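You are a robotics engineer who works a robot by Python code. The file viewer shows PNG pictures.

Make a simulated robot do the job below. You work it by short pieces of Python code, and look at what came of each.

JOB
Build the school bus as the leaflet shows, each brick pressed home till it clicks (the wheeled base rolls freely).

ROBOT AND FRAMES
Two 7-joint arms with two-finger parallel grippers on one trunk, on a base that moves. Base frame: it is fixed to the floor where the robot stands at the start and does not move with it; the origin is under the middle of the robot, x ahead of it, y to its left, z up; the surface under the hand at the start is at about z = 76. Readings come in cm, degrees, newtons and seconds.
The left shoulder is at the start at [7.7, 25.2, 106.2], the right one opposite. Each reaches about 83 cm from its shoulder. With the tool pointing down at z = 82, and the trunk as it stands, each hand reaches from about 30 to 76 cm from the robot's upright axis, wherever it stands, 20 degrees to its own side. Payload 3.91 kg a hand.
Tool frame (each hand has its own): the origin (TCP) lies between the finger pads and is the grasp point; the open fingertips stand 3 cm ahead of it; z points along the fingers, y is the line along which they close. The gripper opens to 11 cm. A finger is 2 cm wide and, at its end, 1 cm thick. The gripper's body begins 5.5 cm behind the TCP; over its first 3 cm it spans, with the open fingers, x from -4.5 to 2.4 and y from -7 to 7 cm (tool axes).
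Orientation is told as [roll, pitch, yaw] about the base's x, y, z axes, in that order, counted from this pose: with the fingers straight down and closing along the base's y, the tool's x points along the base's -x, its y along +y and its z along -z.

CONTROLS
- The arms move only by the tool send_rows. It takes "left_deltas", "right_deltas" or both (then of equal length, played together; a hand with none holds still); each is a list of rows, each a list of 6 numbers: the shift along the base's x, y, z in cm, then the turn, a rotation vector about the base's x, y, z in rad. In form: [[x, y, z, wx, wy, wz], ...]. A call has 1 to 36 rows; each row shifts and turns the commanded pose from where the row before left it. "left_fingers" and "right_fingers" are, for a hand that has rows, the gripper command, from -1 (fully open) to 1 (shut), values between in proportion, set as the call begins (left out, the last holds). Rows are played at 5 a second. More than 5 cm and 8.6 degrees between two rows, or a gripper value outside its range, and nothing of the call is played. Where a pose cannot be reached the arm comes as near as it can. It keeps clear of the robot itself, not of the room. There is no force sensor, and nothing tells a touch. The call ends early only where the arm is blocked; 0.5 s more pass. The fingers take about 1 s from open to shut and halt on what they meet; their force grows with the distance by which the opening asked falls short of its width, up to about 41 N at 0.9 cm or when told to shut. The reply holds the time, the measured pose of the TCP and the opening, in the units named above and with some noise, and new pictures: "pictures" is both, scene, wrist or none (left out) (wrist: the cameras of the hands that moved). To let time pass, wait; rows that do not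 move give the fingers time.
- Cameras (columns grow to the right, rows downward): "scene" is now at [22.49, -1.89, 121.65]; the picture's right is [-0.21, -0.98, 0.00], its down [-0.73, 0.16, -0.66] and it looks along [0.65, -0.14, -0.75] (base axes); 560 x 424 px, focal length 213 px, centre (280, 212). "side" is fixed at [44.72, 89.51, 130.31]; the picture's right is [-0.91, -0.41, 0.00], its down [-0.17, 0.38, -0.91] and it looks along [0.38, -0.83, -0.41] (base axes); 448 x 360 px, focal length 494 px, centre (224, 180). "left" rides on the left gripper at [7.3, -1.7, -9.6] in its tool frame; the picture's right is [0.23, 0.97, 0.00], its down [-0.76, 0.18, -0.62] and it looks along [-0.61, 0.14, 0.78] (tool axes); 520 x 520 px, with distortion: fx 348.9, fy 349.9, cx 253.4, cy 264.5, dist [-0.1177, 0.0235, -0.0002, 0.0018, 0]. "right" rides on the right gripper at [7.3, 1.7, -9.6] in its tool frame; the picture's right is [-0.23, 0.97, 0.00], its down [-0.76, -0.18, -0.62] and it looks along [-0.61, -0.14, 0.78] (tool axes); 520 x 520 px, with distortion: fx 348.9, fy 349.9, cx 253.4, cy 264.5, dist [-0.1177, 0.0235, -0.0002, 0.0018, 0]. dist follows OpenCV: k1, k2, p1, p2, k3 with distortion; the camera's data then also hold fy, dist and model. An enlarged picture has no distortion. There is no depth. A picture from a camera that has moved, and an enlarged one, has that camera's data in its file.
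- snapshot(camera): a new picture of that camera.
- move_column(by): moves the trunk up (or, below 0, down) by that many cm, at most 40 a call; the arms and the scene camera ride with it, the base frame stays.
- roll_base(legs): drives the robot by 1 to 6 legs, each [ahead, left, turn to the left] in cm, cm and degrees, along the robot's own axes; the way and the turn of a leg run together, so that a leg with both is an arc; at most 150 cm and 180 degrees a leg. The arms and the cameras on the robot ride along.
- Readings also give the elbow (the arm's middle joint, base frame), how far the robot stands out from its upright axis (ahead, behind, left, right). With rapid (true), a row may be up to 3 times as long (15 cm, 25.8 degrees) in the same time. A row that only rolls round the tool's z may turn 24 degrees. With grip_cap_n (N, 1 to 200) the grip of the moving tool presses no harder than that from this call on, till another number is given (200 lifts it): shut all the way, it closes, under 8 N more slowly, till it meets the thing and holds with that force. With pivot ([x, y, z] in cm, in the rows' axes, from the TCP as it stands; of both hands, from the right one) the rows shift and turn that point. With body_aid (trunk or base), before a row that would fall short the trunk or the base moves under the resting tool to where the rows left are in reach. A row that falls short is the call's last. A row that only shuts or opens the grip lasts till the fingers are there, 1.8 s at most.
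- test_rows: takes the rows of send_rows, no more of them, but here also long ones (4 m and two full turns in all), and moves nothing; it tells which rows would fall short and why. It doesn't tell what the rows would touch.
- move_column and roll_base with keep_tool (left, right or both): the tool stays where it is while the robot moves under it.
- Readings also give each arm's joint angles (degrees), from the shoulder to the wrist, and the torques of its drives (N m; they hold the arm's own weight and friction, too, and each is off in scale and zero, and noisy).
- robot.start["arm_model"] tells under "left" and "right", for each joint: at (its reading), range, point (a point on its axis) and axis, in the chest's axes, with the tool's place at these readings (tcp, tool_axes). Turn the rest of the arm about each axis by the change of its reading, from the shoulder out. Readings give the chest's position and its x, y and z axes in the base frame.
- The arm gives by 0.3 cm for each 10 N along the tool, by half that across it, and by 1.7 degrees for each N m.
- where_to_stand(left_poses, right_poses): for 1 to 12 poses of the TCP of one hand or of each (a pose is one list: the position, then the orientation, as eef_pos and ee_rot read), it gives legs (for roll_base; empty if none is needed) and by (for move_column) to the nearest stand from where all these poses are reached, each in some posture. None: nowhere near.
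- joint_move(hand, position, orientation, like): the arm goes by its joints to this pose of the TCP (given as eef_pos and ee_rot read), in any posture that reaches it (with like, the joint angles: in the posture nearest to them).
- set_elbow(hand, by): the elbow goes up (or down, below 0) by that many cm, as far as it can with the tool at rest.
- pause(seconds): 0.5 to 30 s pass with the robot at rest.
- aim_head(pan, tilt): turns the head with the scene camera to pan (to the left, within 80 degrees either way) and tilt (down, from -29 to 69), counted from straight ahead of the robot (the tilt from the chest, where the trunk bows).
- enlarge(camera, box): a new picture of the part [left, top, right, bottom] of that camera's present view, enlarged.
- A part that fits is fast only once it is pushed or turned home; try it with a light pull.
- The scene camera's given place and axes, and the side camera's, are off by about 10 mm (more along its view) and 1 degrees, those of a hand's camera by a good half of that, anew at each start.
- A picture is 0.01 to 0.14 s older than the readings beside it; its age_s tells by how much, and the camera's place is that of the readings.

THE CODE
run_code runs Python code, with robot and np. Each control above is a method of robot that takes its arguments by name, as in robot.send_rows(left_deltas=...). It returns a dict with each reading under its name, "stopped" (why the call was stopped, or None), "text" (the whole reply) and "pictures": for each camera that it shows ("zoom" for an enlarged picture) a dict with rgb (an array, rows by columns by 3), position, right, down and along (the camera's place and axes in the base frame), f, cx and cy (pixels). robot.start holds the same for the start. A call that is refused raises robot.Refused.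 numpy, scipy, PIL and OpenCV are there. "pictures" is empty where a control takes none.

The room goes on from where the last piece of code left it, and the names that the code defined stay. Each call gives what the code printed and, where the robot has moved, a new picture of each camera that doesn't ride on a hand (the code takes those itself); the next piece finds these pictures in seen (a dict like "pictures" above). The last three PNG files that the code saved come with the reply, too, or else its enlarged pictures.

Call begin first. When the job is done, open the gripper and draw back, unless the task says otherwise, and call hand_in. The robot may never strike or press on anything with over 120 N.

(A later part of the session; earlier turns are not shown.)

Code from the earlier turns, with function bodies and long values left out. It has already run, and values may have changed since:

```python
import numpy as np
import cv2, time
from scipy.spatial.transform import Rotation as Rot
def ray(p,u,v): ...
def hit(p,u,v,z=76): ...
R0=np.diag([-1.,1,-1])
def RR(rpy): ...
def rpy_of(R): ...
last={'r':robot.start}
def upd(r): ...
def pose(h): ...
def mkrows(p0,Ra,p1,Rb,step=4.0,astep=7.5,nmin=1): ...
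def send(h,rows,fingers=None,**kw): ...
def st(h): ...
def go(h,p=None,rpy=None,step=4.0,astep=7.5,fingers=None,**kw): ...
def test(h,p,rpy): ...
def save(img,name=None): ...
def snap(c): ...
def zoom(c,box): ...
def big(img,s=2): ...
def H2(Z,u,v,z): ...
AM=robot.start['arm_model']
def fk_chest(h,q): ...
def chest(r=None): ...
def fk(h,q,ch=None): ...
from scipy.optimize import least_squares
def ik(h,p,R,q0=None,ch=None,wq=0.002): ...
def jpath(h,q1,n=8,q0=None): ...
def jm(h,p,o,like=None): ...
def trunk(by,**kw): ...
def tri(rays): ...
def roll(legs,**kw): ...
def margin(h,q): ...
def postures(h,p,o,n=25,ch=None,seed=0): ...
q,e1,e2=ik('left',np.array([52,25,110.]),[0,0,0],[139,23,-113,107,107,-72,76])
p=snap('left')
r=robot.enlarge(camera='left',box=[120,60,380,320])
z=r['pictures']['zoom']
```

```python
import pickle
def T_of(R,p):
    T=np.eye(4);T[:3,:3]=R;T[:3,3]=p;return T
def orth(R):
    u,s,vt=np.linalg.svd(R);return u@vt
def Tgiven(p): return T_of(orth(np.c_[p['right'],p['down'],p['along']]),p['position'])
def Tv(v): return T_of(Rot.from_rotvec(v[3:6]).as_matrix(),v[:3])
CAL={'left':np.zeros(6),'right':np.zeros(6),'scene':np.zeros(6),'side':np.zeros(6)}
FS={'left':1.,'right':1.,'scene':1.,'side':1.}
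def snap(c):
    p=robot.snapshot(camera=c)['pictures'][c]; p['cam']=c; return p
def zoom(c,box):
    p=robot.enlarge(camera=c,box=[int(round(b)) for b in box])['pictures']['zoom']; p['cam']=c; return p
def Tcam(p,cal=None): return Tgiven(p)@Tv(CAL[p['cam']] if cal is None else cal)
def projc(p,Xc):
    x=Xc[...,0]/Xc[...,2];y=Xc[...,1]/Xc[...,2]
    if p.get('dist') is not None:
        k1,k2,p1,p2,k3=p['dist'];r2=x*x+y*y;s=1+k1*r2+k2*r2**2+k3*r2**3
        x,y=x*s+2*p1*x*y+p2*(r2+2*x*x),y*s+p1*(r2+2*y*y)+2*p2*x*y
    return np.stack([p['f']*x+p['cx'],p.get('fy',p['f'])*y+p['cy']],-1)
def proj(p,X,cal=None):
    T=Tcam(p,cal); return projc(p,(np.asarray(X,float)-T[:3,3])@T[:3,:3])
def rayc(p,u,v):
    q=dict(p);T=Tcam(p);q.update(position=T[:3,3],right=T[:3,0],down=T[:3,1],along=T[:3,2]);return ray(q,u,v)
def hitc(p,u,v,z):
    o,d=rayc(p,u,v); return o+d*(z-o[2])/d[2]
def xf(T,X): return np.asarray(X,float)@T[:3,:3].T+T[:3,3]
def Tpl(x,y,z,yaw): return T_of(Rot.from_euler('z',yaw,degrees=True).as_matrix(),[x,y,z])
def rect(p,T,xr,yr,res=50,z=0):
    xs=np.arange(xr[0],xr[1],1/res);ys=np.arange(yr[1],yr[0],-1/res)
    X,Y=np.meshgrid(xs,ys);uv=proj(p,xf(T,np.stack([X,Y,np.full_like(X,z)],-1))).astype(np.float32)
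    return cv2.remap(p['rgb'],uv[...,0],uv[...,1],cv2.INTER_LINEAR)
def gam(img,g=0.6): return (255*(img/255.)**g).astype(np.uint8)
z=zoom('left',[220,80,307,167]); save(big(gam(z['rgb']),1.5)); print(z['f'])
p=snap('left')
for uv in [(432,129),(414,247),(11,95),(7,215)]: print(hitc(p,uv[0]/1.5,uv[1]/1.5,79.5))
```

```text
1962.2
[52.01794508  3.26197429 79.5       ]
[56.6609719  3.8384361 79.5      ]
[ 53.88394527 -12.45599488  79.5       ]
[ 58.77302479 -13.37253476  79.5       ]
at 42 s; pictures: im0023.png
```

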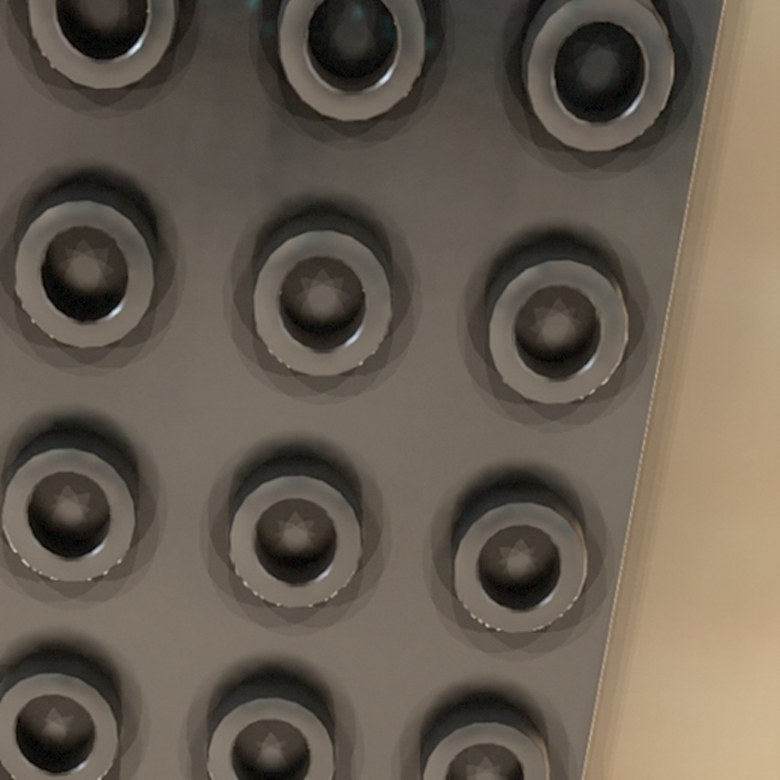

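```python
from scipy import ndimage as ndi
PITCH=1.6; RO,RI=0.47,0.29
def grid(nx,ny): return np.array([[(i-(nx-1)/2)*PITCH,(j-(ny-1)/2)*PITCH,0] for i in range(nx) for j in range(ny)])
def logim(p):
    if 'L' not in p: p['L']=np.log(p['rgb'].astype(np.float32).mean(2)+8)
    return p['L']
def samp(p,X):
    uv=proj(p,X).astype(np.float32); sh=uv.shape[:-1]; uv=uv.reshape(-1,sh[-1],2)
    return cv2.remap(logim(p),uv[...,0],uv[...,1],cv2.INTER_LINEAR,borderMode=cv2.BORDER_CONSTANT,borderValue=float('nan')).reshape(sh)
def ringmap(p,T,xr,yr,res=25):
    xs=np.arange(xr[0],xr[1],1/res);ys=np.arange(yr[0],yr[1],1/res)
    X,Y=np.meshgrid(xs,ys); I=samp(p,xf(T,np.stack([X,Y,0*X],-1)))
    bad=np.isnan(I); I=np.where(bad,np.nanmean(I) if (~bad).any() else 0,I).astype(np.float32)
    I=cv2.GaussianBlur(I,(0,0),0.8)
    gx=cv2.Sobel(I,cv2.CV_32F,1,0);gy=cv2.Sobel(I,cv2.CV_32F,0,1);m=np.hypot(gx,gy)+0.12
    bad=ndi.binary_dilation(bad,iterations=3); gx=np.where(bad,0,gx/m).astype(np.float32);gy=np.where(bad,0,gy/m).astype(np.float32)
    n=int(0.62*res);u,v=np.meshgrid(np.arange(-n,n+1)/res,np.arange(-n,n+1)/res);r=np.hypot(u,v)+1e-9
    wi=np.exp(-((r-RI)/0.03)**2/2);wo=np.exp(-((r-RO)/0.03)**2/2); w=0.6*wi/wi.sum()-0.4*wo/wo.sum()
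    M=cv2.filter2D(gx,-1,(w*u/r).astype(np.float32))+cv2.filter2D(gy,-1,(w*v/r).astype(np.float32))
    return M,xs,ys
def coarse(p,T,pts,rng=0.7,yaws=np.arange(-6,6.1,1.0),res=25):
    ext=np.abs(pts[:,:2]).max(0); rad=np.hypot(*ext); a=np.radians(np.abs(yaws).max())
    ex=min(rad,ext[0]+rad*a)+rng+1; ey=min(rad,ext[1]+rad*a)+rng+1
    M,xs,ys=ringmap(p,T,(-ex,ex),(-ey,ey),res); M=np.maximum(M,0); n=int(rng*res); best=(-1,)
    for yw in yaws:
        Q=xf(Tpl(0,0,0,yw),pts); acc=np.zeros((2*n+1,2*n+1))
        for x,y,_ in Q:
            i=int(round((x-xs[0])*res));j=int(round((y-ys[0])*res)); acc+=M[j-n:j+n+1,i-n:i+n+1]
        j,i=np.unravel_index(acc.argmax(),acc.shape)
        if acc[j,i]>best[0]: best=(acc[j,i],(i-n)/res,(j-n)/res,yw)
    return T@Tpl(best[1],best[2],0,best[3]),best[0]/len(pts)
ANG=np.linspace(0,2*np.pi,40,endpoint=False); CS=np.c_[np.cos(ANG),np.sin(ANG)]
def ring(p,T,c,rng=0.2):
    """centre of one stud ring near local point c; gives local centre, score, radii"""
    Tc=T@Tpl(c[0],c[1],c[2],0)
    M,xs,ys=ringmap(p,Tc,(-.7-rng,.7+rng),(-.7-rng,.7+rng),30)
    M=np.where((np.abs(xs)[None]<=rng)&(np.abs(ys)[:,None]<=rng),M,-1)
    j,i=np.unravel_index(M.argmax(),M.shape); sc=M[j,i]; c0=np.array([xs[i],ys[j]]); rr=[RI,RO]; nin=0
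    for it in range(2):
        A=[];b=[];W=[]
        for k,(r0,sg) in enumerate([(RI,1),(RO,-1)]):
            rs=r0+np.arange(-.08,.0801,.01); P=c0+CS[:,None,:]*rs[None,:,None]
            I=samp(p,xf(Tc,np.concatenate([P,0*P[...,:1]],-1)))
            if np.isnan(I).mean()>0.3: return None
            G=np.nan_to_num(sg*ndi.gaussian_filter1d(I,1.2,axis=1,order=1,mode='nearest'))
            m=G.argmax(1); ok=(m>0)&(m<len(rs)-1); idx=np.where(ok)[0]; m=m[ok]
            g0,g1,g2=G[idx,m-1],G[idx,m],G[idx,m+1]; off=0.5*(g0-g2)/(g0-2*g1+g2-1e-9)
            for a_,d_,g_ in zip(idx,rs[m]+off*.01-r0,g1):
                if g_>0.006: A.append([CS[a_,0],CS[a_,1],k==0,k==1]);b.append(d_);W.append(min(g_/0.03,1))
        if len(b)<25: return None
        A=np.array(A,float);b=np.array(b);W=np.array(W);w=W.copy()
        for _ in range(4):
            x=np.linalg.solve((A.T*w)@A+np.diag([.01,.01,2,2]),(A.T*w)@b); e=b-A@x; w=W/(1+(e/0.015)**2)
        c0=c0+x[:2]; rr=[RI+x[2],RO+x[3]]; nin=(np.abs(e)<0.02).sum()
    return np.array([c[0]+c0[0],c[1]+c0[1],c[2]]),sc,rr,nin
def detect(p,T,pts,rng=0.2,thr=0.22,nmin=36):
    out=[]; h,w=p['rgb'].shape[:2]
    for i,c in enumerate(pts):
        uv=proj(p,xf(T,c))
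        if not(5<uv[0]<w-5 and 5<uv[1]<h-5): continue
        d=ring(p,T,c,rng)
        if d is not None and d[1]>thr and d[3]>=nmin: out.append((i,proj(p,xf(T,d[0])),d[1],d[2],d[3]))
    return out
def fitpose(obs,T,pts,dof=(0,1,2,5),prior=None):
    """obs: list of (picture,dets)"""
    dof=list(dof)
    def mk(x):
        v=np.zeros(6);v[dof]=x;return T@Tv(v)
    def f(x):
        Tn=mk(x);e=[]
        for p,ds in obs:
            if not ds: continue
            X=xf(Tn,pts[[d[0] for d in ds]]); dist=np.linalg.norm(X-Tcam(p)[:3,3],axis=1)
            e.append(((proj(p,X)-np.array([d[1] for d in ds]))*dist[:,None]/p['f']).ravel())
        if prior is not None: e.append(x*np.array(prior)[dof])
        return np.concatenate(e)
    s=least_squares(f,np.zeros(len(dof)),loss='soft_l1',f_scale=0.015)
    return mk(s.x),np.sqrt(np.median(s.fun**2))*1.48
def desc(T):
    e=Rot.from_matrix(T[:3,:3]).as_euler('xyz',degrees=True); return 'xyz %s rpy %s'%(T[:3,3].round(3),e.round(2))
def overlay(p,T,pts,ds=None,s=1.5,img=None,col=(0,255,0),g=0.7):
    img=big(gam(p['rgb'],g),s) if img is None else img
    for c in pts:
        P=c+np.c_[CS*RO,0*ANG]; uv=(proj(p,xf(T,P))+.5)*s-.5
        if np.abs(uv).max()<5000: cv2.polylines(img,[np.round(uv*16).astype(np.int32)],True,col,1,cv2.LINE_AA,4)
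    for d in ds or []: cv2.circle(img,tuple(np.round((d[1]+.5)*s-.5).astype(int)),2,(255,0,0),-1)
    return img
def zoom_on(c,X,pref,pad=10,minsize=87):
    uv=proj(pref,X); lo=uv.min(0)-pad; hi=uv.max(0)+pad; H_,W_=pref['rgb'].shape[:2]
    lo=np.maximum(lo,0);hi=np.minimum(hi,[W_,H_]); m=(lo+hi)/2; s=np.maximum(hi-lo,minsize)/2
    m=np.clip(m,s,np.array([W_,H_])-s)
    return zoom(c,np.r_[m-s,m+s])
GB=grid(12,4)
TB=Tpl(55.4,-5.2,79.5,96.5)
t0=time.time()
TB1,sc=coarse(p,TB,GB); ds=detect(p,TB1,GB); TB2,rms=fitpose([(p,ds)],TB1,GB); print(desc(TB1),sc,len(ds),desc(TB2),rms,time.time()-t0)
z=zoom('left',[40,30,320,200]); ds=detect(z,TB2,GB); TB3,rms=fitpose([(z,ds)],TB2,GB);print(len(ds),desc(TB3),rms,np.mean([d[3] for d in ds],0),[round(float(d[2]),2) for d in ds])
save(overlay(z,TB3,GB,ds))
```

```text
xyz [55.44  -5.195 79.5  ] rpy [ 0.   0.  96.5] 0.7027557971305214 43 xyz [55.502 -5.216 79.333] rpy [ 0.    0.   96.58] 0.006494921224764682 0.5799765586853027
38 xyz [55.509 -5.202 79.355] rpy [ 0.    0.   96.58] 0.004443625526322481 [0.29114235 0.46861278] [0.84, 0.85, 0.8, 0.83, 0.84, 0.85, 0.8, 0.82, 0.81, 0.84, 0.78, 0.78, 0.78, 0.82, 0.75, 0.78, 0.8, 0.78, 0.77, 0.7, 0.76, 0.82, 0.74, 0.73, 0.76, 0.83, 0.74, 0.74, 0.79, 0.86, 0.73, 0.77, 0.8, 0.89, 0.69, 0.67, 0.77, 0.86]
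at 42 s; pictures: im0024.png
```

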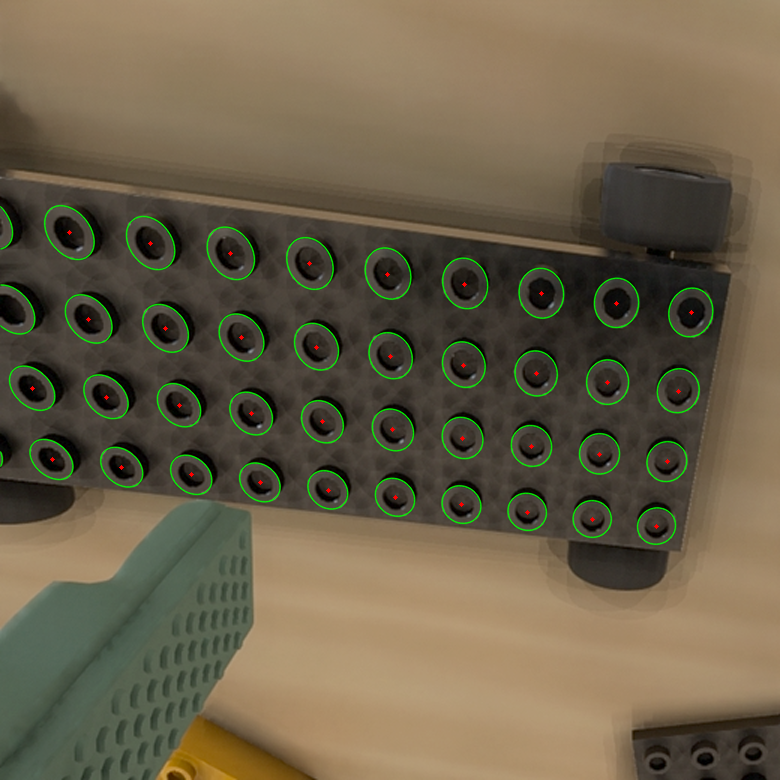

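```python
def wait(s=0.5): return upd(robot.pause(seconds=s))
def Ttool(h='left'):
    p,R=pose(h); return T_of(R,p)
def vis_pts(p,X):
    T=Tcam(p); Xc=(X-T[:3,3])@T[:3,:3]; uv=proj(p,X)
    ok=(Xc[:,2]>2)&(np.hypot(Xc[:,0],Xc[:,1])/np.maximum(Xc[:,2],1e-3)<1.2)&(uv[:,0]>0)&(uv[:,0]<520)&(uv[:,1]>0)&(uv[:,1]<290+uv[:,0]*0.155)
    return ok
def look(T,pts,cam='left',rng=0.7,yr=4,dof=(0,1,2,5),p=None,pad=22,docoarse=True):
    p=p or snap(cam); X=xf(T,pts); ok=vis_pts(p,X) if cam=='left' else np.ones(len(X),bool)
    z=zoom_on(cam,X[ok],p,pad=pad)
    sc=0
    if docoarse: T,sc=coarse(z,T,pts,rng,np.arange(-yr,yr+.1,1.0))
    ds=detect(z,T,pts)
    if len(ds)<2: return T,z,ds,9
    T,rms=fitpose([(z,ds)],T,pts,dof); ds=detect(z,T,pts,rng=0.1); T,rms=fitpose([(z,ds)],T,pts,dof)
    return T,z,ds,rms
CV=[]; MN=[]
for pp,o in [([56,-1,88],[0,0,0]),([58,0,93],[0,0,35]),([58,0,92],[0,15,0]),([54,0,92],[0,-15,0]),([58,0,90],[0,0,-45]),([56,-2,87],[0,0,-90]),([56,-2,94],[0,-15,-90]),([55,0,92],[0,0,-135]),([54,0,90],[0,0,-175])]:
    tt=test('left',pp,o)
    if 'every row' not in tt: print(pp,o,tt); continue
    go('left',pp,o); wait(); st('left')
    T,z,ds,rms=look(TB3,GB); print('   ',len(ds),desc(T),round(rms,4)); CV.append((z,ds)); MN.append(np.linalg.inv(Ttool())@Tgiven(z))
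```

```text
left [56.08, -1.09, 88.0] [-0.3, 0.2, 0.0] w 11.01 q [106.1, 24.5, -92.6, 102.8, 80.7, -85.4, 78.7] t 43.4
    47 xyz [55.629 -5.2   79.376] rpy [ 0.    0.   96.48] 0.008
left [58.01, 0.15, 93.14] [0.1, -0.2, 35.0] w 11.01 q [110.0, 25.7, -86.4, 101.9, 84.7, -92.1, 110.8] t 45.3
    34 xyz [55.583 -5.306 79.442] rpy [ 0.    0.   96.53] 0.0042
left [57.9, -0.05, 92.06] [-0.1, 15.3, 0.1] w 11.01 q [107.9, 21.9, -85.1, 89.4, 96.4, -97.4, 68.0] t 47.4
    47 xyz [55.521 -5.12  79.354] rpy [ 0.    0.   96.56] 0.0079
left [53.99, -0.09, 91.83] [0.0, -15.0, 0.2] w 11.01 q [110.1, 28.7, -91.0, 120.3, 68.3, -89.8, 91.7] t 49.3
    48 xyz [55.389 -5.235 79.399] rpy [ 0.    0.   96.54] 0.0063
left [57.99, -0.0, 90.0] [0.0, 0.0, -45.3] w 11.01 q [111.3, 25.6, -92.5, 101.3, 84.6, -86.2, 30.6] t 51.5
    38 xyz [55.285 -5.096 79.353] rpy [ 0.    0.   96.44] 0.0055
left [56.04, -1.94, 87.09] [-0.1, -0.1, -90.0] w 11.01 q [109.3, 22.9, -95.6, 102.4, 82.0, -83.3, -9.8] t 53.7
    48 xyz [55.765 -5.04  79.384] rpy [ 0.    0.   96.53] 0.007
left [56.29, -1.9, 94.14] [0.1, -15.2, -90.0] w 11.01 q [110.4, 31.5, -86.6, 108.5, 89.0, -77.3, -13.6] t 55.1
    40 xyz [55.755 -5.13  79.199] rpy [ 0.    0.   96.55] 0.0062
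left [54.73, -0.22, 91.88] [0.1, 0.0, -135.0] w 11.01 q [113.8, 27.0, -93.1, 108.8, 86.5, -86.6, -53.2] t 57.5
    46 xyz [55.988 -5.045 79.439] rpy [ 0.    0.   96.54] 0.0048
left [53.94, 0.1, 89.9] [0.1, -0.2, -174.9] w 11.01 q [113.5, 27.4, -96.3, 110.1, 85.2, -83.7, -92.0] t 59.5
    48 xyz [55.935 -5.271 79.442] rpy [ 0.    0.   96.44] 0.0099
at 60 s; pictures: scene, side, 124_zoom.png, 129_zoom.png, 134_zoom.png
```

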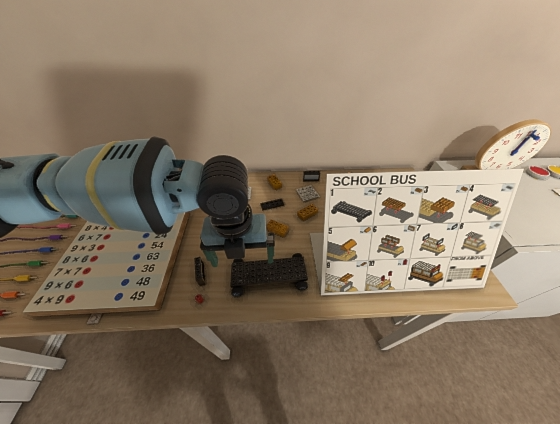

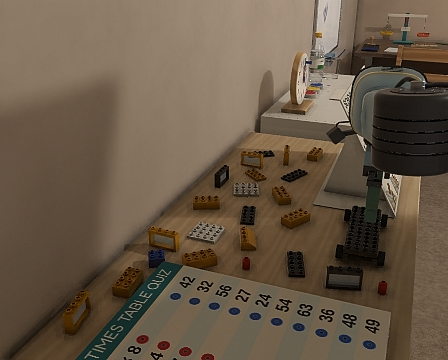

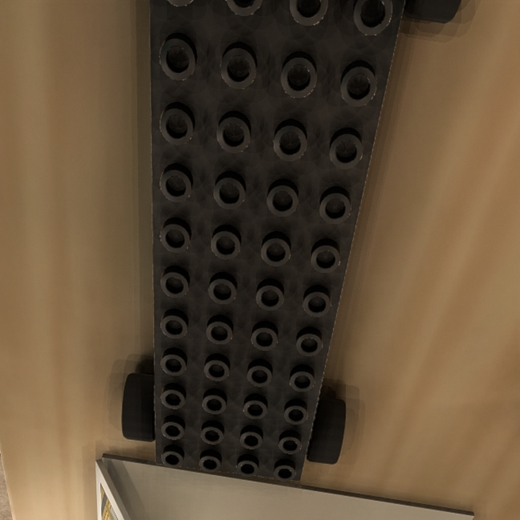

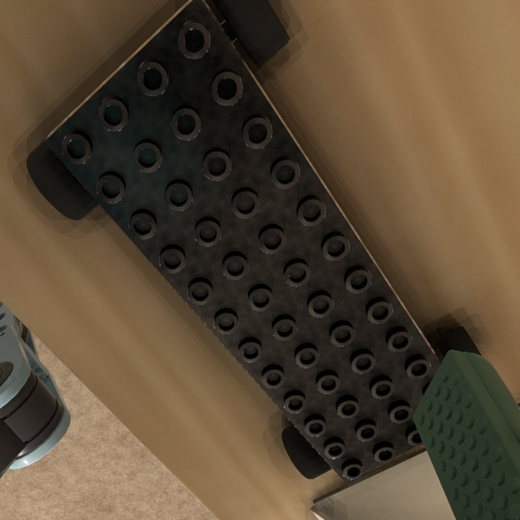

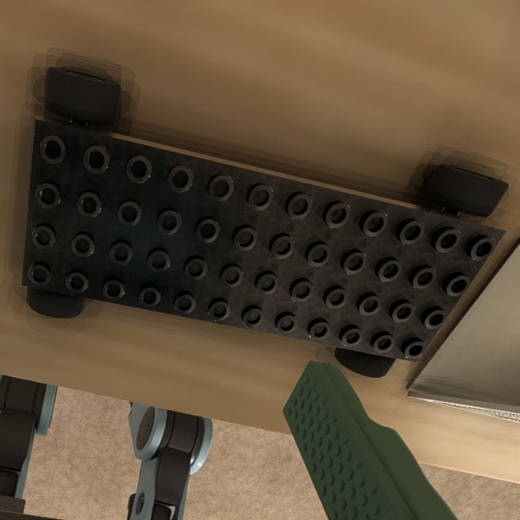

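```python
def ba(CV,usepitch=False):
    n=len(CV)
    def f(x):
        cal=x[:6]; T=Tpl(*x[6:10]); sc=1+x[10] if usepitch else 1; e=[]
        for k,(z,ds) in enumerate(CV):
            X=xf(T,GB[[d[0] for d in ds]]*sc); dv=x[11+6*k:17+6*k]
            Tc=Tcam(z,cal)@Tv(dv); Xc=(X-Tc[:3,3])@Tc[:3,:3]
            e.append(((projc(z,Xc)-np.array([d[1] for d in ds]))*np.linalg.norm(Xc,axis=1)[:,None]/z['f']).ravel()/0.005)
            e.append(dv/np.array([.03]*3+[.001]*3))
        e.append([x[10]/0.05]); return np.concatenate(e)
    s=least_squares(f,np.r_[np.zeros(6),55.6,-5.2,79.4,96.5,0,np.zeros(6*n)],x_scale='jac')
    cov=np.linalg.inv(s.jac.T@s.jac); return s.x,np.sqrt(np.diag(cov)),np.std(s.fun)
for up in [True,False]:
    x,sd,r_=ba(CV,up); print(x[:11].round(4),sd[:11].round(4),r_)
print(x[11:].reshape(-1,6).round(4))
CAL['left']=x[:6].copy(); TB=Tpl(*x[6:10])
for M in MN: print(M[:3,3].round(2),Rot.from_matrix(M[:3,:3]).as_rotvec().round(4))
print(last['r']['robot x, y, heading'])
for i in range(5):
    r=wait(); p=snap('left'); print(r['left_eef_pos'],r['left_ee_rot'],p['position'],p['along'])
save(np.zeros((8,8,3)))
```

```text
[ 7.41000e-02 -1.53000e-02  3.27200e-01 -4.10000e-03 -7.10000e-03
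  6.00000e-04  5.56906e+01 -5.17380e+00  7.93933e+01  9.62664e+01
 -1.08000e-02] [0.019  0.0515 0.083  0.0004 0.0015 0.0018 0.0169 0.0242 0.0809 0.1315
 0.0042] 0.8568809461564397
[ 7.13000e-02  2.29000e-02  1.73700e-01 -4.20000e-03 -7.10000e-03
  5.00000e-04  5.56910e+01 -5.22740e+00  7.93123e+01  9.62717e+01
 -0.00000e+00] [0.0191 0.0493 0.0573 0.0004 0.0015 0.0018 0.0169 0.012  0.0745 0.131
 0.05  ] 0.8613643130866314
[[ 1.410e-02 -8.400e-02 -6.780e-02  7.000e-04 -0.000e+00  1.000e-04]
 [ 1.520e-02 -6.610e-02 -2.380e-02  7.000e-04  6.000e-04  3.000e-04]
 [-2.580e-02 -2.700e-03 -4.810e-02 -2.000e-04 -2.100e-03  9.000e-04]
 [ 4.200e-03 -2.600e-03  1.245e-01  1.000e-04  1.000e-04  4.000e-04]
 [ 9.360e-02  1.372e-01  1.256e-01 -2.200e-03  3.600e-03  8.000e-04]
 [-4.000e-02 -2.280e-02  1.740e-02  4.000e-04 -3.000e-04 -4.000e-04]
 [-1.990e-02 -8.000e-03 -1.512e-01  2.000e-04  7.000e-04 -0.000e+00]
 [-2.860e-02  5.770e-02  6.910e-02  6.000e-04 -1.200e-03 -7.000e-04]
 [-1.290e-02 -8.700e-03 -4.560e-02 -4.000e-04 -1.400e-03 -1.400e-03]]
[ 7.09 -1.64 -9.59] [-0.5664 -0.448   1.2893]
[ 7.13 -1.68 -9.43] [-0.5648 -0.451   1.2878]
[ 7.05 -1.62 -9.42] [-0.5673 -0.4514  1.2861]
[ 7.35 -1.61 -9.58] [-0.5678 -0.451   1.2893]
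[ 7.43 -1.78 -9.57] [-0.5654 -0.4528  1.2886]
[ 7.21 -1.6  -9.55] [-0.567  -0.4486  1.2875]
[ 7.26 -1.66 -9.32] [-0.5641 -0.4481  1.2864]
[ 7.52 -1.71 -9.43] [-0.5671 -0.4507  1.2873]
[ 7.3  -1.69 -9.5 ] [-0.565  -0.4491  1.2885]
[10.68, -7.96, 0.0]
[53.94, 0.11, 89.9] [0.1, -0.2, -174.9] [61.09  2.46 99.37] [-0.5929 -0.1955 -0.7811]
[53.94, 0.11, 89.9] [0.1, -0.2, -174.9] [61.09  2.46 99.37] [-0.5929 -0.1956 -0.7812]
[53.94, 0.11, 89.9] [0.1, -0.2, -174.9] [61.09  2.46 99.37] [-0.5929 -0.1956 -0.7812]
[53.94, 0.11, 89.9] [0.1, -0.2, -174.9] [61.09  2.46 99.37] [-0.5929 -0.1956 -0.7812]
[53.94, 0.11, 89.9] [0.1, -0.2, -174.9] [61.09  2.46 99.37] [-0.5929 -0.1956 -0.7812]
at 62 s; pictures: scene, side, im0025.png
```

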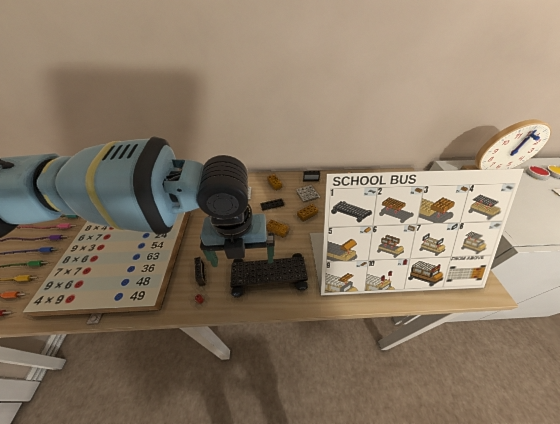

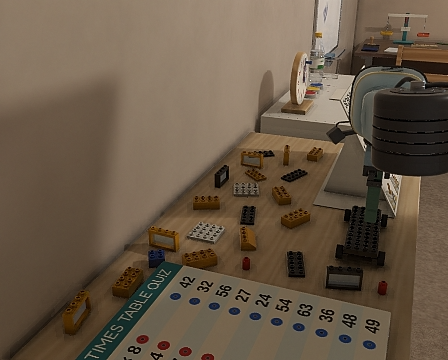

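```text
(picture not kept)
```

```python
TT=[Tgiven(z)@np.linalg.inv(M) for (z,ds),M in zip(CV,MN)]
Mnom=T_of(Rot.from_rotvec(np.mean([Rot.from_matrix(M[:3,:3]).as_rotvec() for M in MN],0)).as_matrix(),[7.3,-1.7,-9.6])
def ba2(CV,TT,usepitch=False):
    n=len(CV)
    def f(x):
        T=Tpl(*x[6:10]); sc=1+x[10] if usepitch else 1; e=[]
        for k,(z,ds) in enumerate(CV):
            X=xf(T,GB[[d[0] for d in ds]]*sc); dv=x[11+6*k:17+6*k]
            Tc=TT[k]@Tv(dv)@Mnom@Tv(x[:6]); Xc=(X-Tc[:3,3])@Tc[:3,:3]
            e.append(((projc(z,Xc)-np.array([d[1] for d in ds]))*np.linalg.norm(Xc,axis=1)[:,None]/z['f']).ravel()/0.005)
            e.append(dv/np.array([.05]*3+[.0015]*3))
        e.append([x[10]/0.05]); return np.concatenate(e)
    s=least_squares(f,np.r_[np.zeros(6),55.6,-5.2,79.4,96.5,0,np.zeros(6*n)],x_scale='jac')
    cov=np.linalg.inv(s.jac.T@s.jac); return s.x,np.sqrt(np.diag(cov)),np.std(s.fun)
np.set_printoptions(suppress=True,linewidth=150)
for up in [True,False]:
    x,sd,r_=ba2(CV,TT,up); print(x[:11].round(4),sd[:11].round(4),r_)
print(x[11:].reshape(-1,6).round(4))
print(Mnom.round(3))
```

```text
[ 0.07    0.1847  0.074  -0.0042 -0.0079  0.0015 55.6209 -5.2568 79.6824 96.1988 -0.0035] [0.0299 0.0799 0.1296 0.0006 0.0023 0.0026 0.0256 0.0385 0.1264 0.1967 0.0066] 0.7724805298921164
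[ 0.0692  0.1971  0.0239 -0.0042 -0.0079  0.0015 55.6207 -5.2746 79.6551 96.1994 -0.    ] [0.0299 0.0765 0.0893 0.0006 0.0023 0.0026 0.0256 0.019  0.1157 0.1966 0.05  ] 0.7726975332755924
[[ 0.0425  0.0121 -0.0901 -0.0016  0.0012  0.0007]
 [ 0.0463 -0.0003  0.082   0.0007 -0.0003  0.0002]
 [-0.052  -0.0175  0.0395  0.0008 -0.0022  0.0007]
 [-0.0305  0.0751 -0.0099 -0.001  -0.0007  0.0017]
 [-0.0159  0.008  -0.0962 -0.001  -0.0016 -0.    ]
 [-0.0823  0.0132 -0.0332 -0.0008  0.0007 -0.001 ]
 [-0.0057 -0.0635  0.0898  0.0001  0.0027 -0.0023]
 [ 0.0794 -0.0408  0.0578  0.0008  0.0003 -0.0002]
 [ 0.0181  0.0134 -0.0402  0.002  -0.0001  0.0003]]
[[ 0.227 -0.762 -0.606  7.3  ]
 [ 0.974  0.178  0.141 -1.7  ]
 [ 0.    -0.622  0.783 -9.6  ]
 [ 0.     0.     0.     1.   ]]
at 62 s; pictures: none, as the robot has not moved
```

```python
MOUNT=Mnom@Tv(x[:6]); TB=Tpl(*x[6:10])
def tag(p,c):
    p['cam']=c
    if c=='left': p['Tt']=Ttool('left')
    return p
def snap(c): return tag(robot.snapshot(camera=c)['pictures'][c],c)
def zoom(c,box): return tag(robot.enlarge(camera=c,box=[int(round(b)) for b in box])['pictures']['zoom'],c)
def Tcam(p,cal=None):
    if 'Tt' in p: return p['Tt']@MOUNT
    return Tgiven(p)@Tv(CAL[p.get('cam','scene')] if cal is None else cal)
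def grip(f,h='left',n=1,**kw): return send(h,[[0.]*6]*n,f,**kw)
go('left',[54,4,90],[0,0,-90]); r=grip(1); st('left'); wait()
p=snap('left'); z=zoom('left',[160,130,360,330]); img=big(z['rgb'],1.5)
def line(img,p,X,s=1.5,col=(255,0,0),closed=False):
    uv=(proj(p,X)+.5)*s-.5; cv2.polylines(img,[np.round(uv*16).astype(np.int32)],closed,col,1,cv2.LINE_AA,4)
line(img,z,xf(z['Tt'],[[1,-1,3],[1,1,3],[-1,1,3],[-1,-1,3]]),closed=True); line(img,z,xf(z['Tt'],[[1,0,3],[1,0,-2]]))
save(img)
ps=snap('side'); z2=zoom_on('side',xf(Ttool(),[[0,0,3],[0,0,-14]]),ps,pad=35); save(big(z2['rgb'],1.5))
ps=snap('scene'); z3=zoom_on('scene',xf(Ttool(),[[0,0,3],[0,0,-14]]),ps,pad=35); save(big(z3['rgb'],1.5))
```

```text
left [54.1, 3.94, 90.03] [0.0, 0.1, -90.1] w 0.02 q [111.4, 34.0, -93.7, 113.2, 83.9, -85.8, -10.6] t 65.9
at 66 s; pictures: scene, side, im0026.png, im0027.png, im0028.png
```

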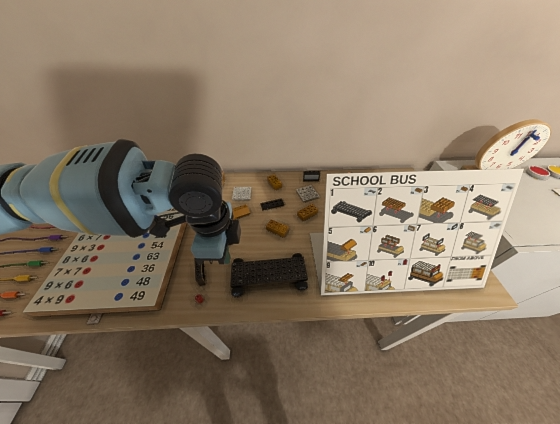

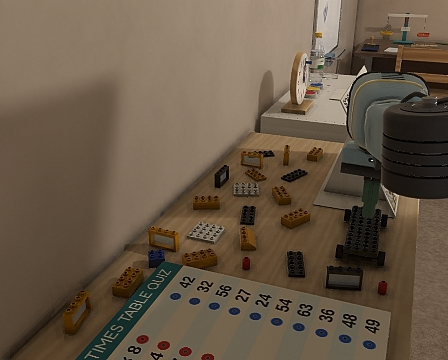

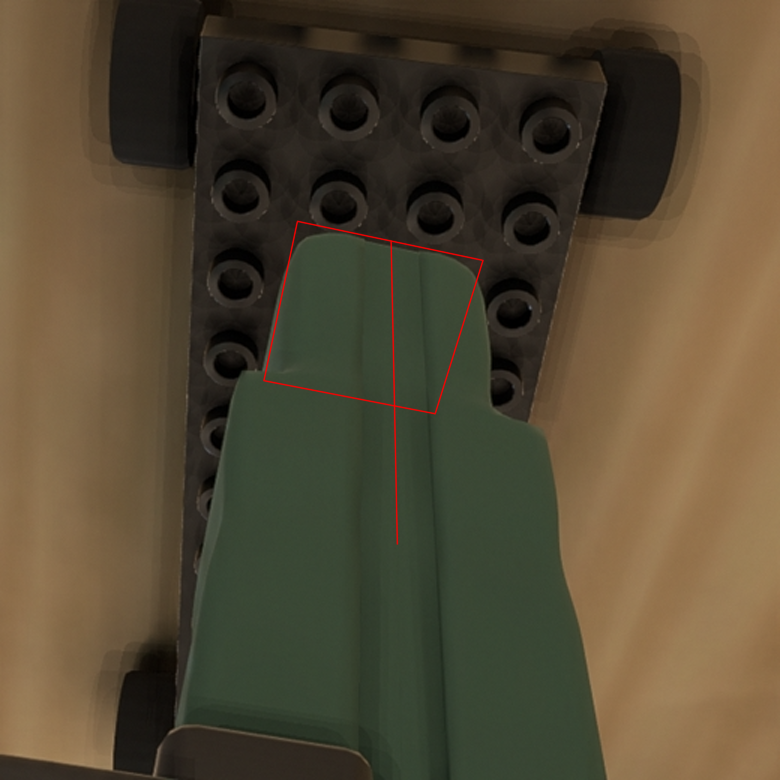

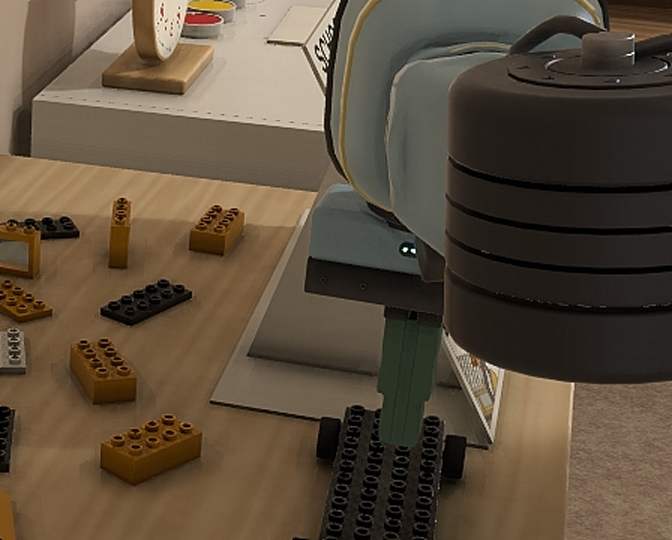

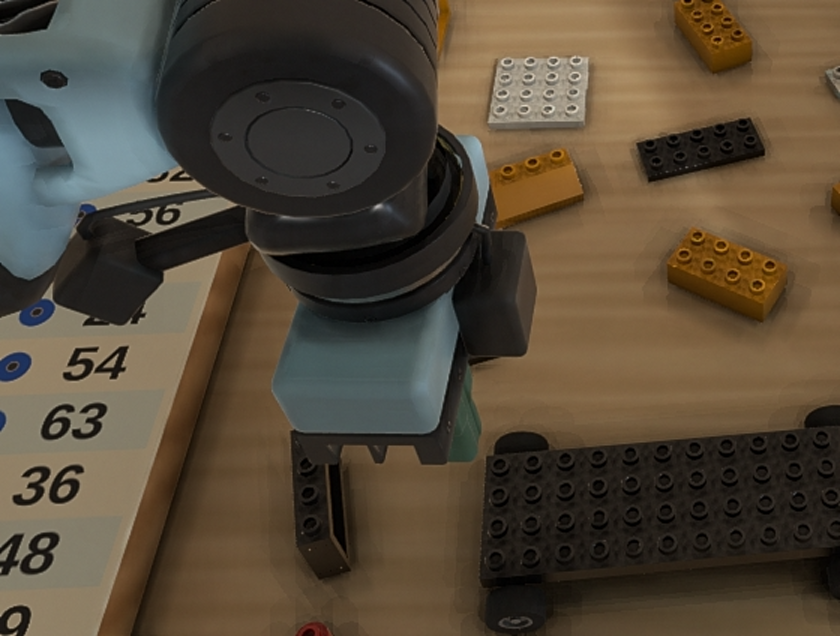

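```python
G24=grid(4,2);G25=grid(5,2);G44=grid(4,4);G14=grid(4,1);G11=grid(1,1)
def box_edges(nx,ny,h,sh,gap=0.02):
    a,b=nx*.8-gap,ny*.8-gap; top=np.array([[a,b,-sh],[-a,b,-sh],[-a,-b,-sh],[a,-b,-sh]]); bot=top-[0,0,h]
    return [np.r_[top,top[:1]],np.r_[bot,bot[:1]]]+[np.array([top[i],bot[i]]) for i in range(4)]
def drawbox(img,p,T,nx,ny,h,sh,s=1.5,col=(0,255,255)):
    for e in box_edges(nx,ny,h,sh): line(img,p,xf(T,e),s,col)
go('left',[66,0,87],[0,0,0],fingers=-1); wait(); st('left')
p=snap('left'); save(big(p['rgb'],1.3))
T,z,ds,rms=look(Tpl(71.3,-7.2,78.5,70),G24,rng=1.5,yr=20,p=p,pad=35); print(desc(T),len(ds),rms); TY4=T
img=overlay(z,T,G24,ds); drawbox(img,z,T,4,2,1.92,0.45); save(img)
T,z,ds,rms=look(Tpl(66,9.7,77.2,115),G25,rng=1.5,yr=20,p=p,pad=35); print(desc(T),len(ds),rms); TK1=T
img=overlay(z,T,G25,ds); drawbox(img,z,T,5,2,.64,0.45); save(img)
```

```text
left [66.11, -0.08, 87.09] [0.1, 0.1, -0.2] w 11.01 q [106.5, 18.5, -89.8, 78.6, 81.7, -85.5, 60.0] t 69.9
xyz [70.867 -7.315 78.406] rpy [ 0.    0.   63.21] 4 0.0009685604486872143
xyz [65.653  9.454 77.145] rpy [  0.     0.   110.26] 10 0.0016306779822032789
at 70 s; pictures: scene, side, im0029.png, im0030.png, im0031.png
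```

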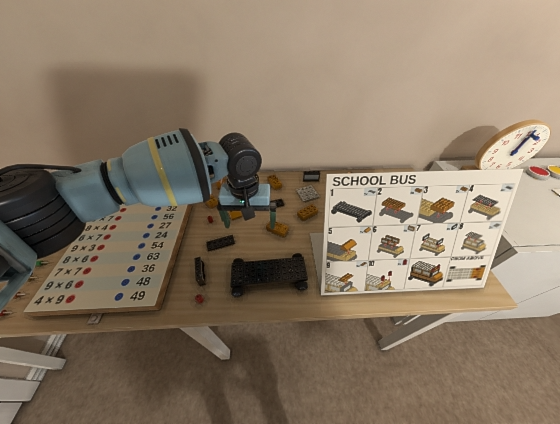

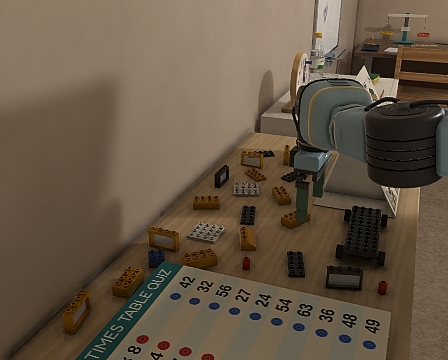

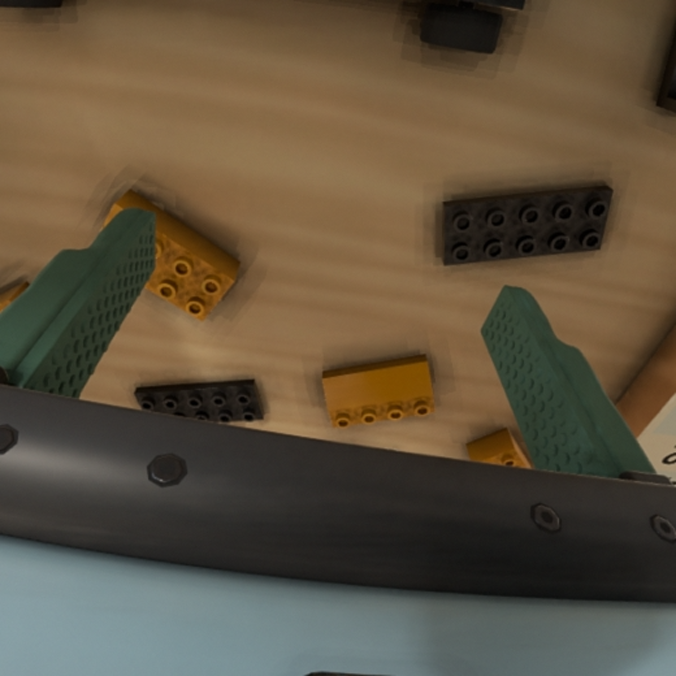

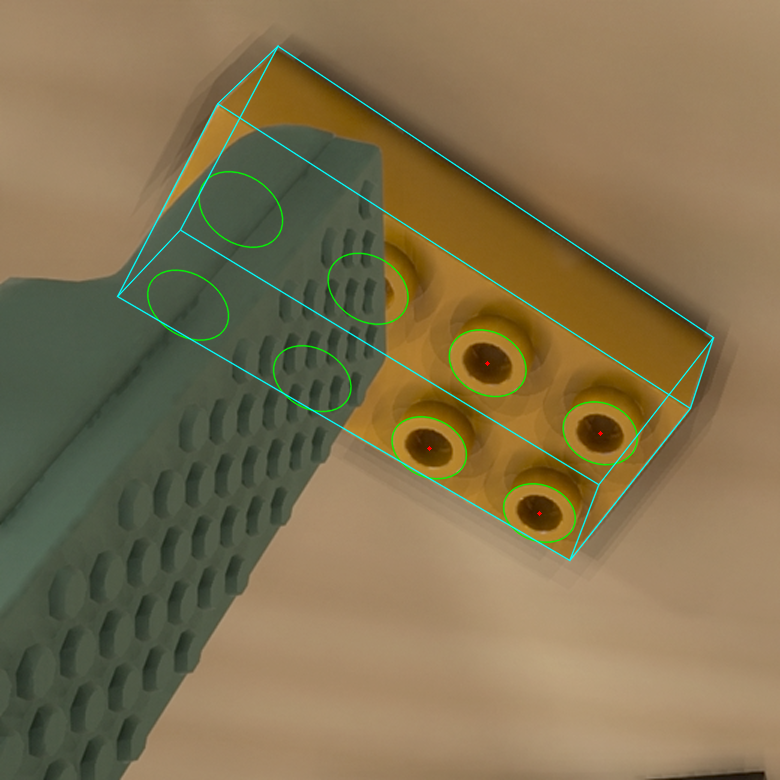

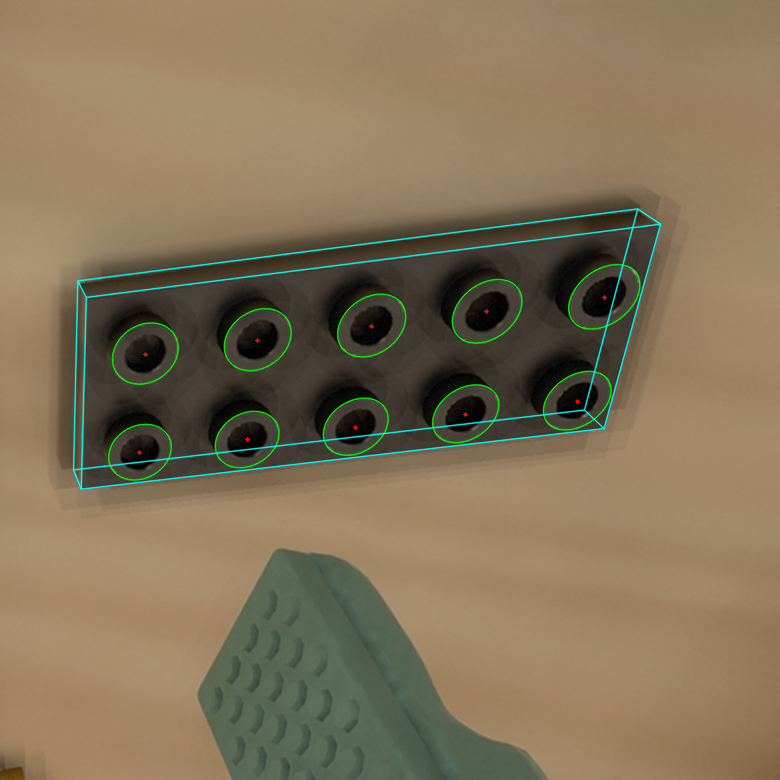

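```python
go('left',[56,-1,88],[0,0,-83.8]); wait(); st('left')
def relpose(T,pts):
    T,z,ds,rms=look(T,pts,dof=(0,1,2,3,4,5),docoarse=False)
    return TB@np.linalg.inv(T)@z['Tt']   # tool pose in the frame tied to the base
T0=relpose(TB,GB); print(desc(T0))
def dev(T): return (T[:3,3]-T0[:3,3]).round(3), np.degrees(Rot.from_matrix(T[:3,:3]@T0[:3,:3].T).as_rotvec()).round(2)
cum=np.zeros(6)
for d in [[0]*6,[.05,0,0,0,0,0],[.05,0,0,0,0,0],[.1,0,0,0,0,0],[-.1,0,0,0,0,0],[0,.1,0,0,0,0],[0,.1,0,0,0,0],[0,-.1,0,0,0,0],[0,0,-.5,0,0,0],[0,0,-.5,0,0,0],[0,0,0,0,0,.005],[0,0,0,0,0,.005],[0,0,0,0,0,-.01],[0,0,0,.01,0,0],[0,0,0,0,.01,0]]:
    send('left',[list(map(float,d))]); wait(); cum+=d
    print(cum[:3].round(2),np.degrees(cum[3:]).round(2),'|',*dev(relpose(TB,GB)),'|',*dev(Ttool()))
save(np.zeros((8,8,3)))
```

```text
left [56.09, -0.81, 88.1] [0.0, 0.1, -83.6] w 11.01 q [109.4, 24.9, -94.2, 104.1, 82.3, -84.7, -4.0] t 73.3
xyz [56.001 -0.812 88.029] rpy [-179.95   -0.14   96.46]
[0. 0. 0.] [0. 0. 0.] | [ 0.002 -0.008  0.001] [0.   0.02 0.01] | [ 0.089 -0.008  0.071] [-0.04 -0.06 -0.06]
[0.05 0.   0.  ] [0. 0. 0.] | [ 0.006 -0.007  0.002] [-0.    0.03  0.02] | [ 0.089 -0.008  0.071] [-0.04 -0.06 -0.06]
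[0.1 0.  0. ] [0. 0. 0.] | [ 0.109 -0.004  0.001] [-0.01  0.05  0.01] | [ 0.079  0.032 -0.029] [-0.04 -0.06 -0.06]
[0.2 0.  0. ] [0. 0. 0.] | [ 0.204 -0.009 -0.002] [-0.01  0.01  0.02] | [ 0.189 -0.028  0.051] [-0.04 -0.06 -0.06]
[0.1 0.  0. ] [0. 0. 0.] | [ 0.13  -0.016  0.009] [ 0.01 -0.02  0.03] | [0.189 0.022 0.031] [-0.04 -0.06 -0.06]
[0.1 0.1 0. ] [0. 0. 0.] | [ 0.136  0.087 -0.   ] [-0.02  0.04  0.01] | [ 0.099  0.212 -0.089] [-0.04 -0.06 -0.06]
[0.1 0.2 0. ] [0. 0. 0.] | [0.138 0.193 0.001] [0.01 0.05 0.04] | [0.119 0.152 0.021] [-0.04 -0.06 -0.06]
[0.1 0.1 0. ] [0. 0. 0.] | [0.125 0.025 0.002] [-0.01  0.01  0.02] | [ 0.179  0.052 -0.019] [-0.04 -0.06 -0.06]
[ 0.1  0.1 -0.5] [0. 0. 0.] | [ 0.028  0.036 -0.471] [ 0.01 -0.    0.01] | [ 0.059  0.182 -0.549] [-0.04 -0.06 -0.06]
[ 0.1  0.1 -1. ] [0. 0. 0.] | [ 0.128  0.033 -0.979] [-0.03 -0.03  0.02] | [ 0.119  0.072 -0.969] [-0.04 -0.06 -0.06]
[ 0.1  0.1 -1. ] [0.   0.   0.29] | [ 0.13   0.039 -0.974] [-0.03 -0.02  0.02] | [ 0.119  0.082 -0.969] [-0.04 -0.06 -0.06]
[ 0.1  0.1 -1. ] [0.   0.   0.57] | [ 0.128 -0.062 -0.975] [-0.03 -0.01  0.52] | [ 0.109 -0.098 -0.919] [-0.15  0.03  0.44]
[ 0.1  0.1 -1. ] [0. 0. 0.] | [ 0.132  0.042 -0.971] [-0.01 -0.    0.03] | [ 0.139  0.142 -0.929] [-0.05  0.04  0.04]
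[ 0.1  0.1 -1. ] [0.57 0.   0.  ] | [ 0.136  0.017 -0.97 ] [0.5  0.   0.03] | [ 0.149  0.112 -0.929] [ 0.56  0.01 -0.06]
[ 0.1  0.1 -1. ] [0.57 0.57 0.  ] | [ 0.158  0.013 -0.97 ] [0.49 0.51 0.03] | [ 0.169  0.112 -0.929] [ 0.4   0.49 -0.05]
at 87 s; pictures: scene, side, im0032.png
```

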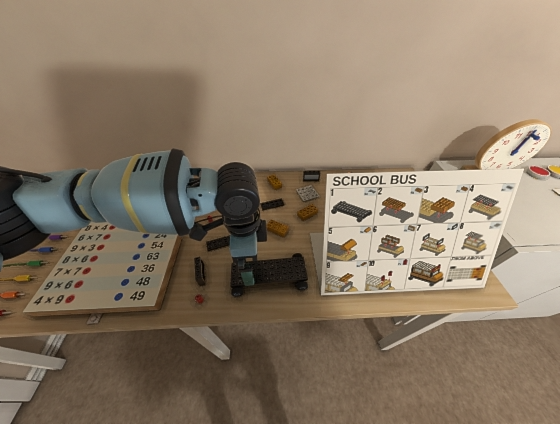

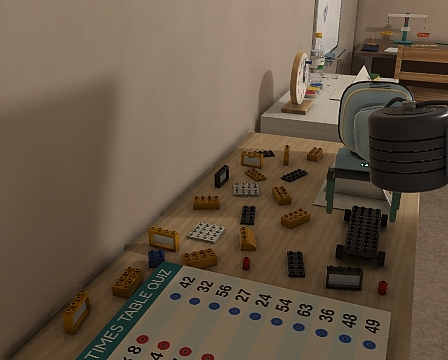

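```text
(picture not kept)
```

```python
ZT=76.05; SH=0.45
def fo(w): return float(np.clip(1-2*w/11.0,-1,1))
go('left',[55,10,89],[0,0,-45]); wait(); st('left')
p=snap('left'); save(big(p['rgb'],1.3))
T,z,ds,rms=look(Tpl(55.8,12.6,ZT+3.84+SH,15),G14,rng=1.0,yr=15,p=p,pad=60); print(desc(T),len(ds),rms); TWK2=T
img=overlay(z,T,G14,ds); drawbox(img,z,T,4,1,3.84,0.45); save(img)
```

```text
left [54.88, 9.89, 88.92] [-0.2, 0.0, -45.3] w 11.01 q [109.1, 43.2, -93.3, 114.4, 82.1, -84.7, 26.3] t 89.5
xyz [55.848 12.762 80.386] rpy [ 0.    0.   17.84] 4 0.0028475522801472454
at 89 s; pictures: scene, side, im0033.png, im0034.png
```

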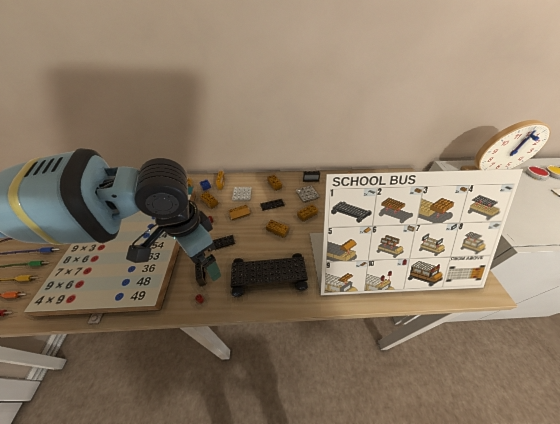

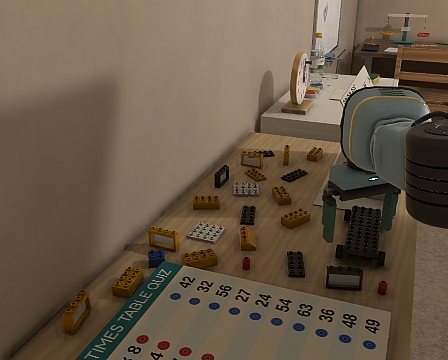

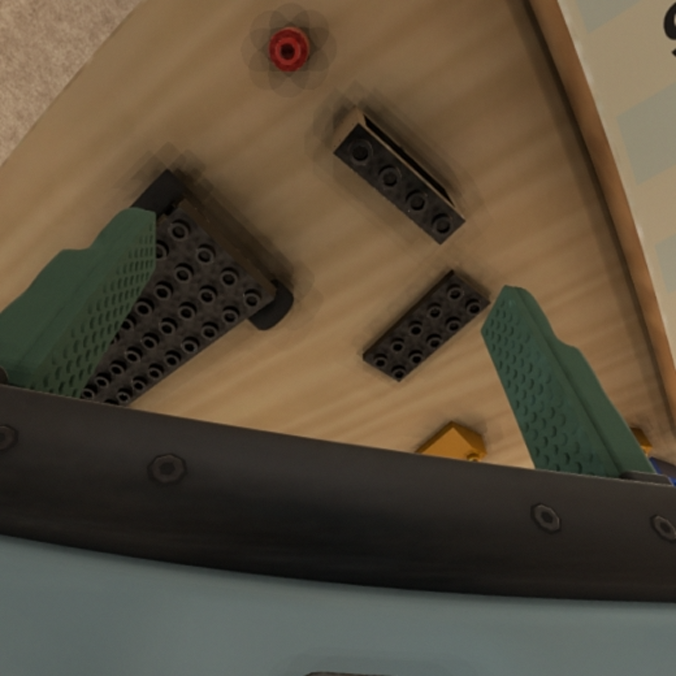

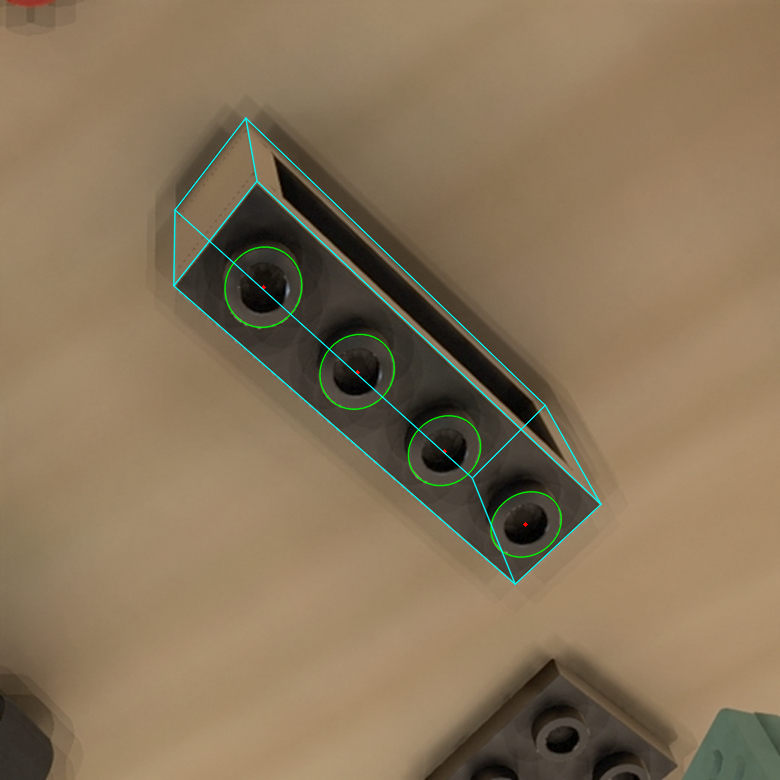

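```python
def yaw_of(T): return np.degrees(np.arctan2(T[1,0],T[0,0]))
def near_ang(a,ref,per=180): return ref+((a-ref+per/2)%per-per/2)
def tyaw(): return last['r']['left_ee_rot'][2]
def gy(p,yaw=None,**kw):
    """go to p with the tool straight down; yaw is interpolated as a number (no wrap)"""
    y0=tyaw(); yaw=y0 if yaw is None else yaw
    if abs(yaw-y0)>170:
        p0=pose('left')[0]; go('left',(p0+np.array(p))/2,[0,0,(y0+yaw)/2],**kw)
    return go('left',p,[0,0,yaw],**kw)
def vmove(dz,step=1.0,**kw):
    n=int(max(1,np.ceil(abs(dz)/step))); return send('left',[[0,0,dz/n,0,0,0]]*n,**kw)
def inhand(Tw,pts,Tt_at_grasp,rng=0.5,dof=(0,1,2,3,4,5),yr=2):
    T=Ttool()@np.linalg.inv(Tt_at_grasp)@Tw
    T,z,ds,rms=look(T,pts,rng=rng,yr=yr,dof=dof,pad=45)
    return np.linalg.inv(z['Tt'])@T,z,ds,rms
def descH(H):
    T=T_of(R0,[0,0,0])@H   # as seen with the tool straight down, yaw 0
    e=Rot.from_matrix(T[:3,:3]).as_euler('zyx',degrees=True)
    return 'in hand: xyz %s yaw %.2f tilt(y,x) %s'%(T[:3,3].round(3),e[0],e[1:].round(2))
def pick(T,pts,off90,yref,width,ztip,extra=2.0,dx=0,cap=200,hover=1.5,dof=(0,1,2,5),relook=True):
    yw=near_ang(yaw_of(T)+off90,yref)
    def tgt(T,z,yw):
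        a=np.radians(yw); return np.array([T[0,3]+dx*np.cos(a),T[1,3]+dx*np.sin(a),z])
    gy(tgt(T,T[2,3]+3+hover+2,yw),yw,fingers=fo(min(11,max(width+extra,7)))); wait()
    if relook:
        T,z,ds,rms=look(T,pts,rng=0.6,yr=3,dof=dof,pad=45); print('part',desc(T),len(ds),round(rms,4))
        if len(ds)<min(3,len(pts)): raise Exception('part not found')
        yw=near_ang(yaw_of(T)+off90,yw)
    gy(tgt(T,T[2,3]+3+0.8,yw),yw,fingers=fo(width+extra),step=2); wait()
    gy(tgt(T,ztip+3,yw),yw,step=0.8); wait(); Tg=Ttool()
    r=grip(1,grip_cap_n=cap); wait(); st('left')
    return T,Tg
gy([55.8,12.8,89],17.8)
T,Tg=pick(TWK2,G14,0,0,1.6,ZT+2.2,cap=25)
vmove(3); wait()
H,z,ds,rms=inhand(T,G14,Tg,dof=(0,1,2,4,5)); print(descH(H),len(ds),rms)
img=overlay(z,z['Tt']@H,G14,ds); drawbox(img,z,z['Tt']@H,4,1,3.84,.45); save(img)
```

```text
part xyz [55.889 13.027 80.386] rpy [ 0.    0.   17.84] 0 9
Traceback (most recent call last):
  File "code31", line 35, in <module>
    T,Tg=pick(TWK2,G14,0,0,1.6,ZT+2.2,cap=25)
         ~~~~^^^^^^^^^^^^^^^^^^^^^^^^^^^^^^^^
  File "code31", line 28, in pick
    if len(ds)<min(3,len(pts)): raise Exception('part not found')
                                ^^^^^^^^^^^^^^^^^^^^^^^^^^^^^^^^^
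Exception: part not found
at 93 s; pictures: scene, side, 237_zoom.png
```

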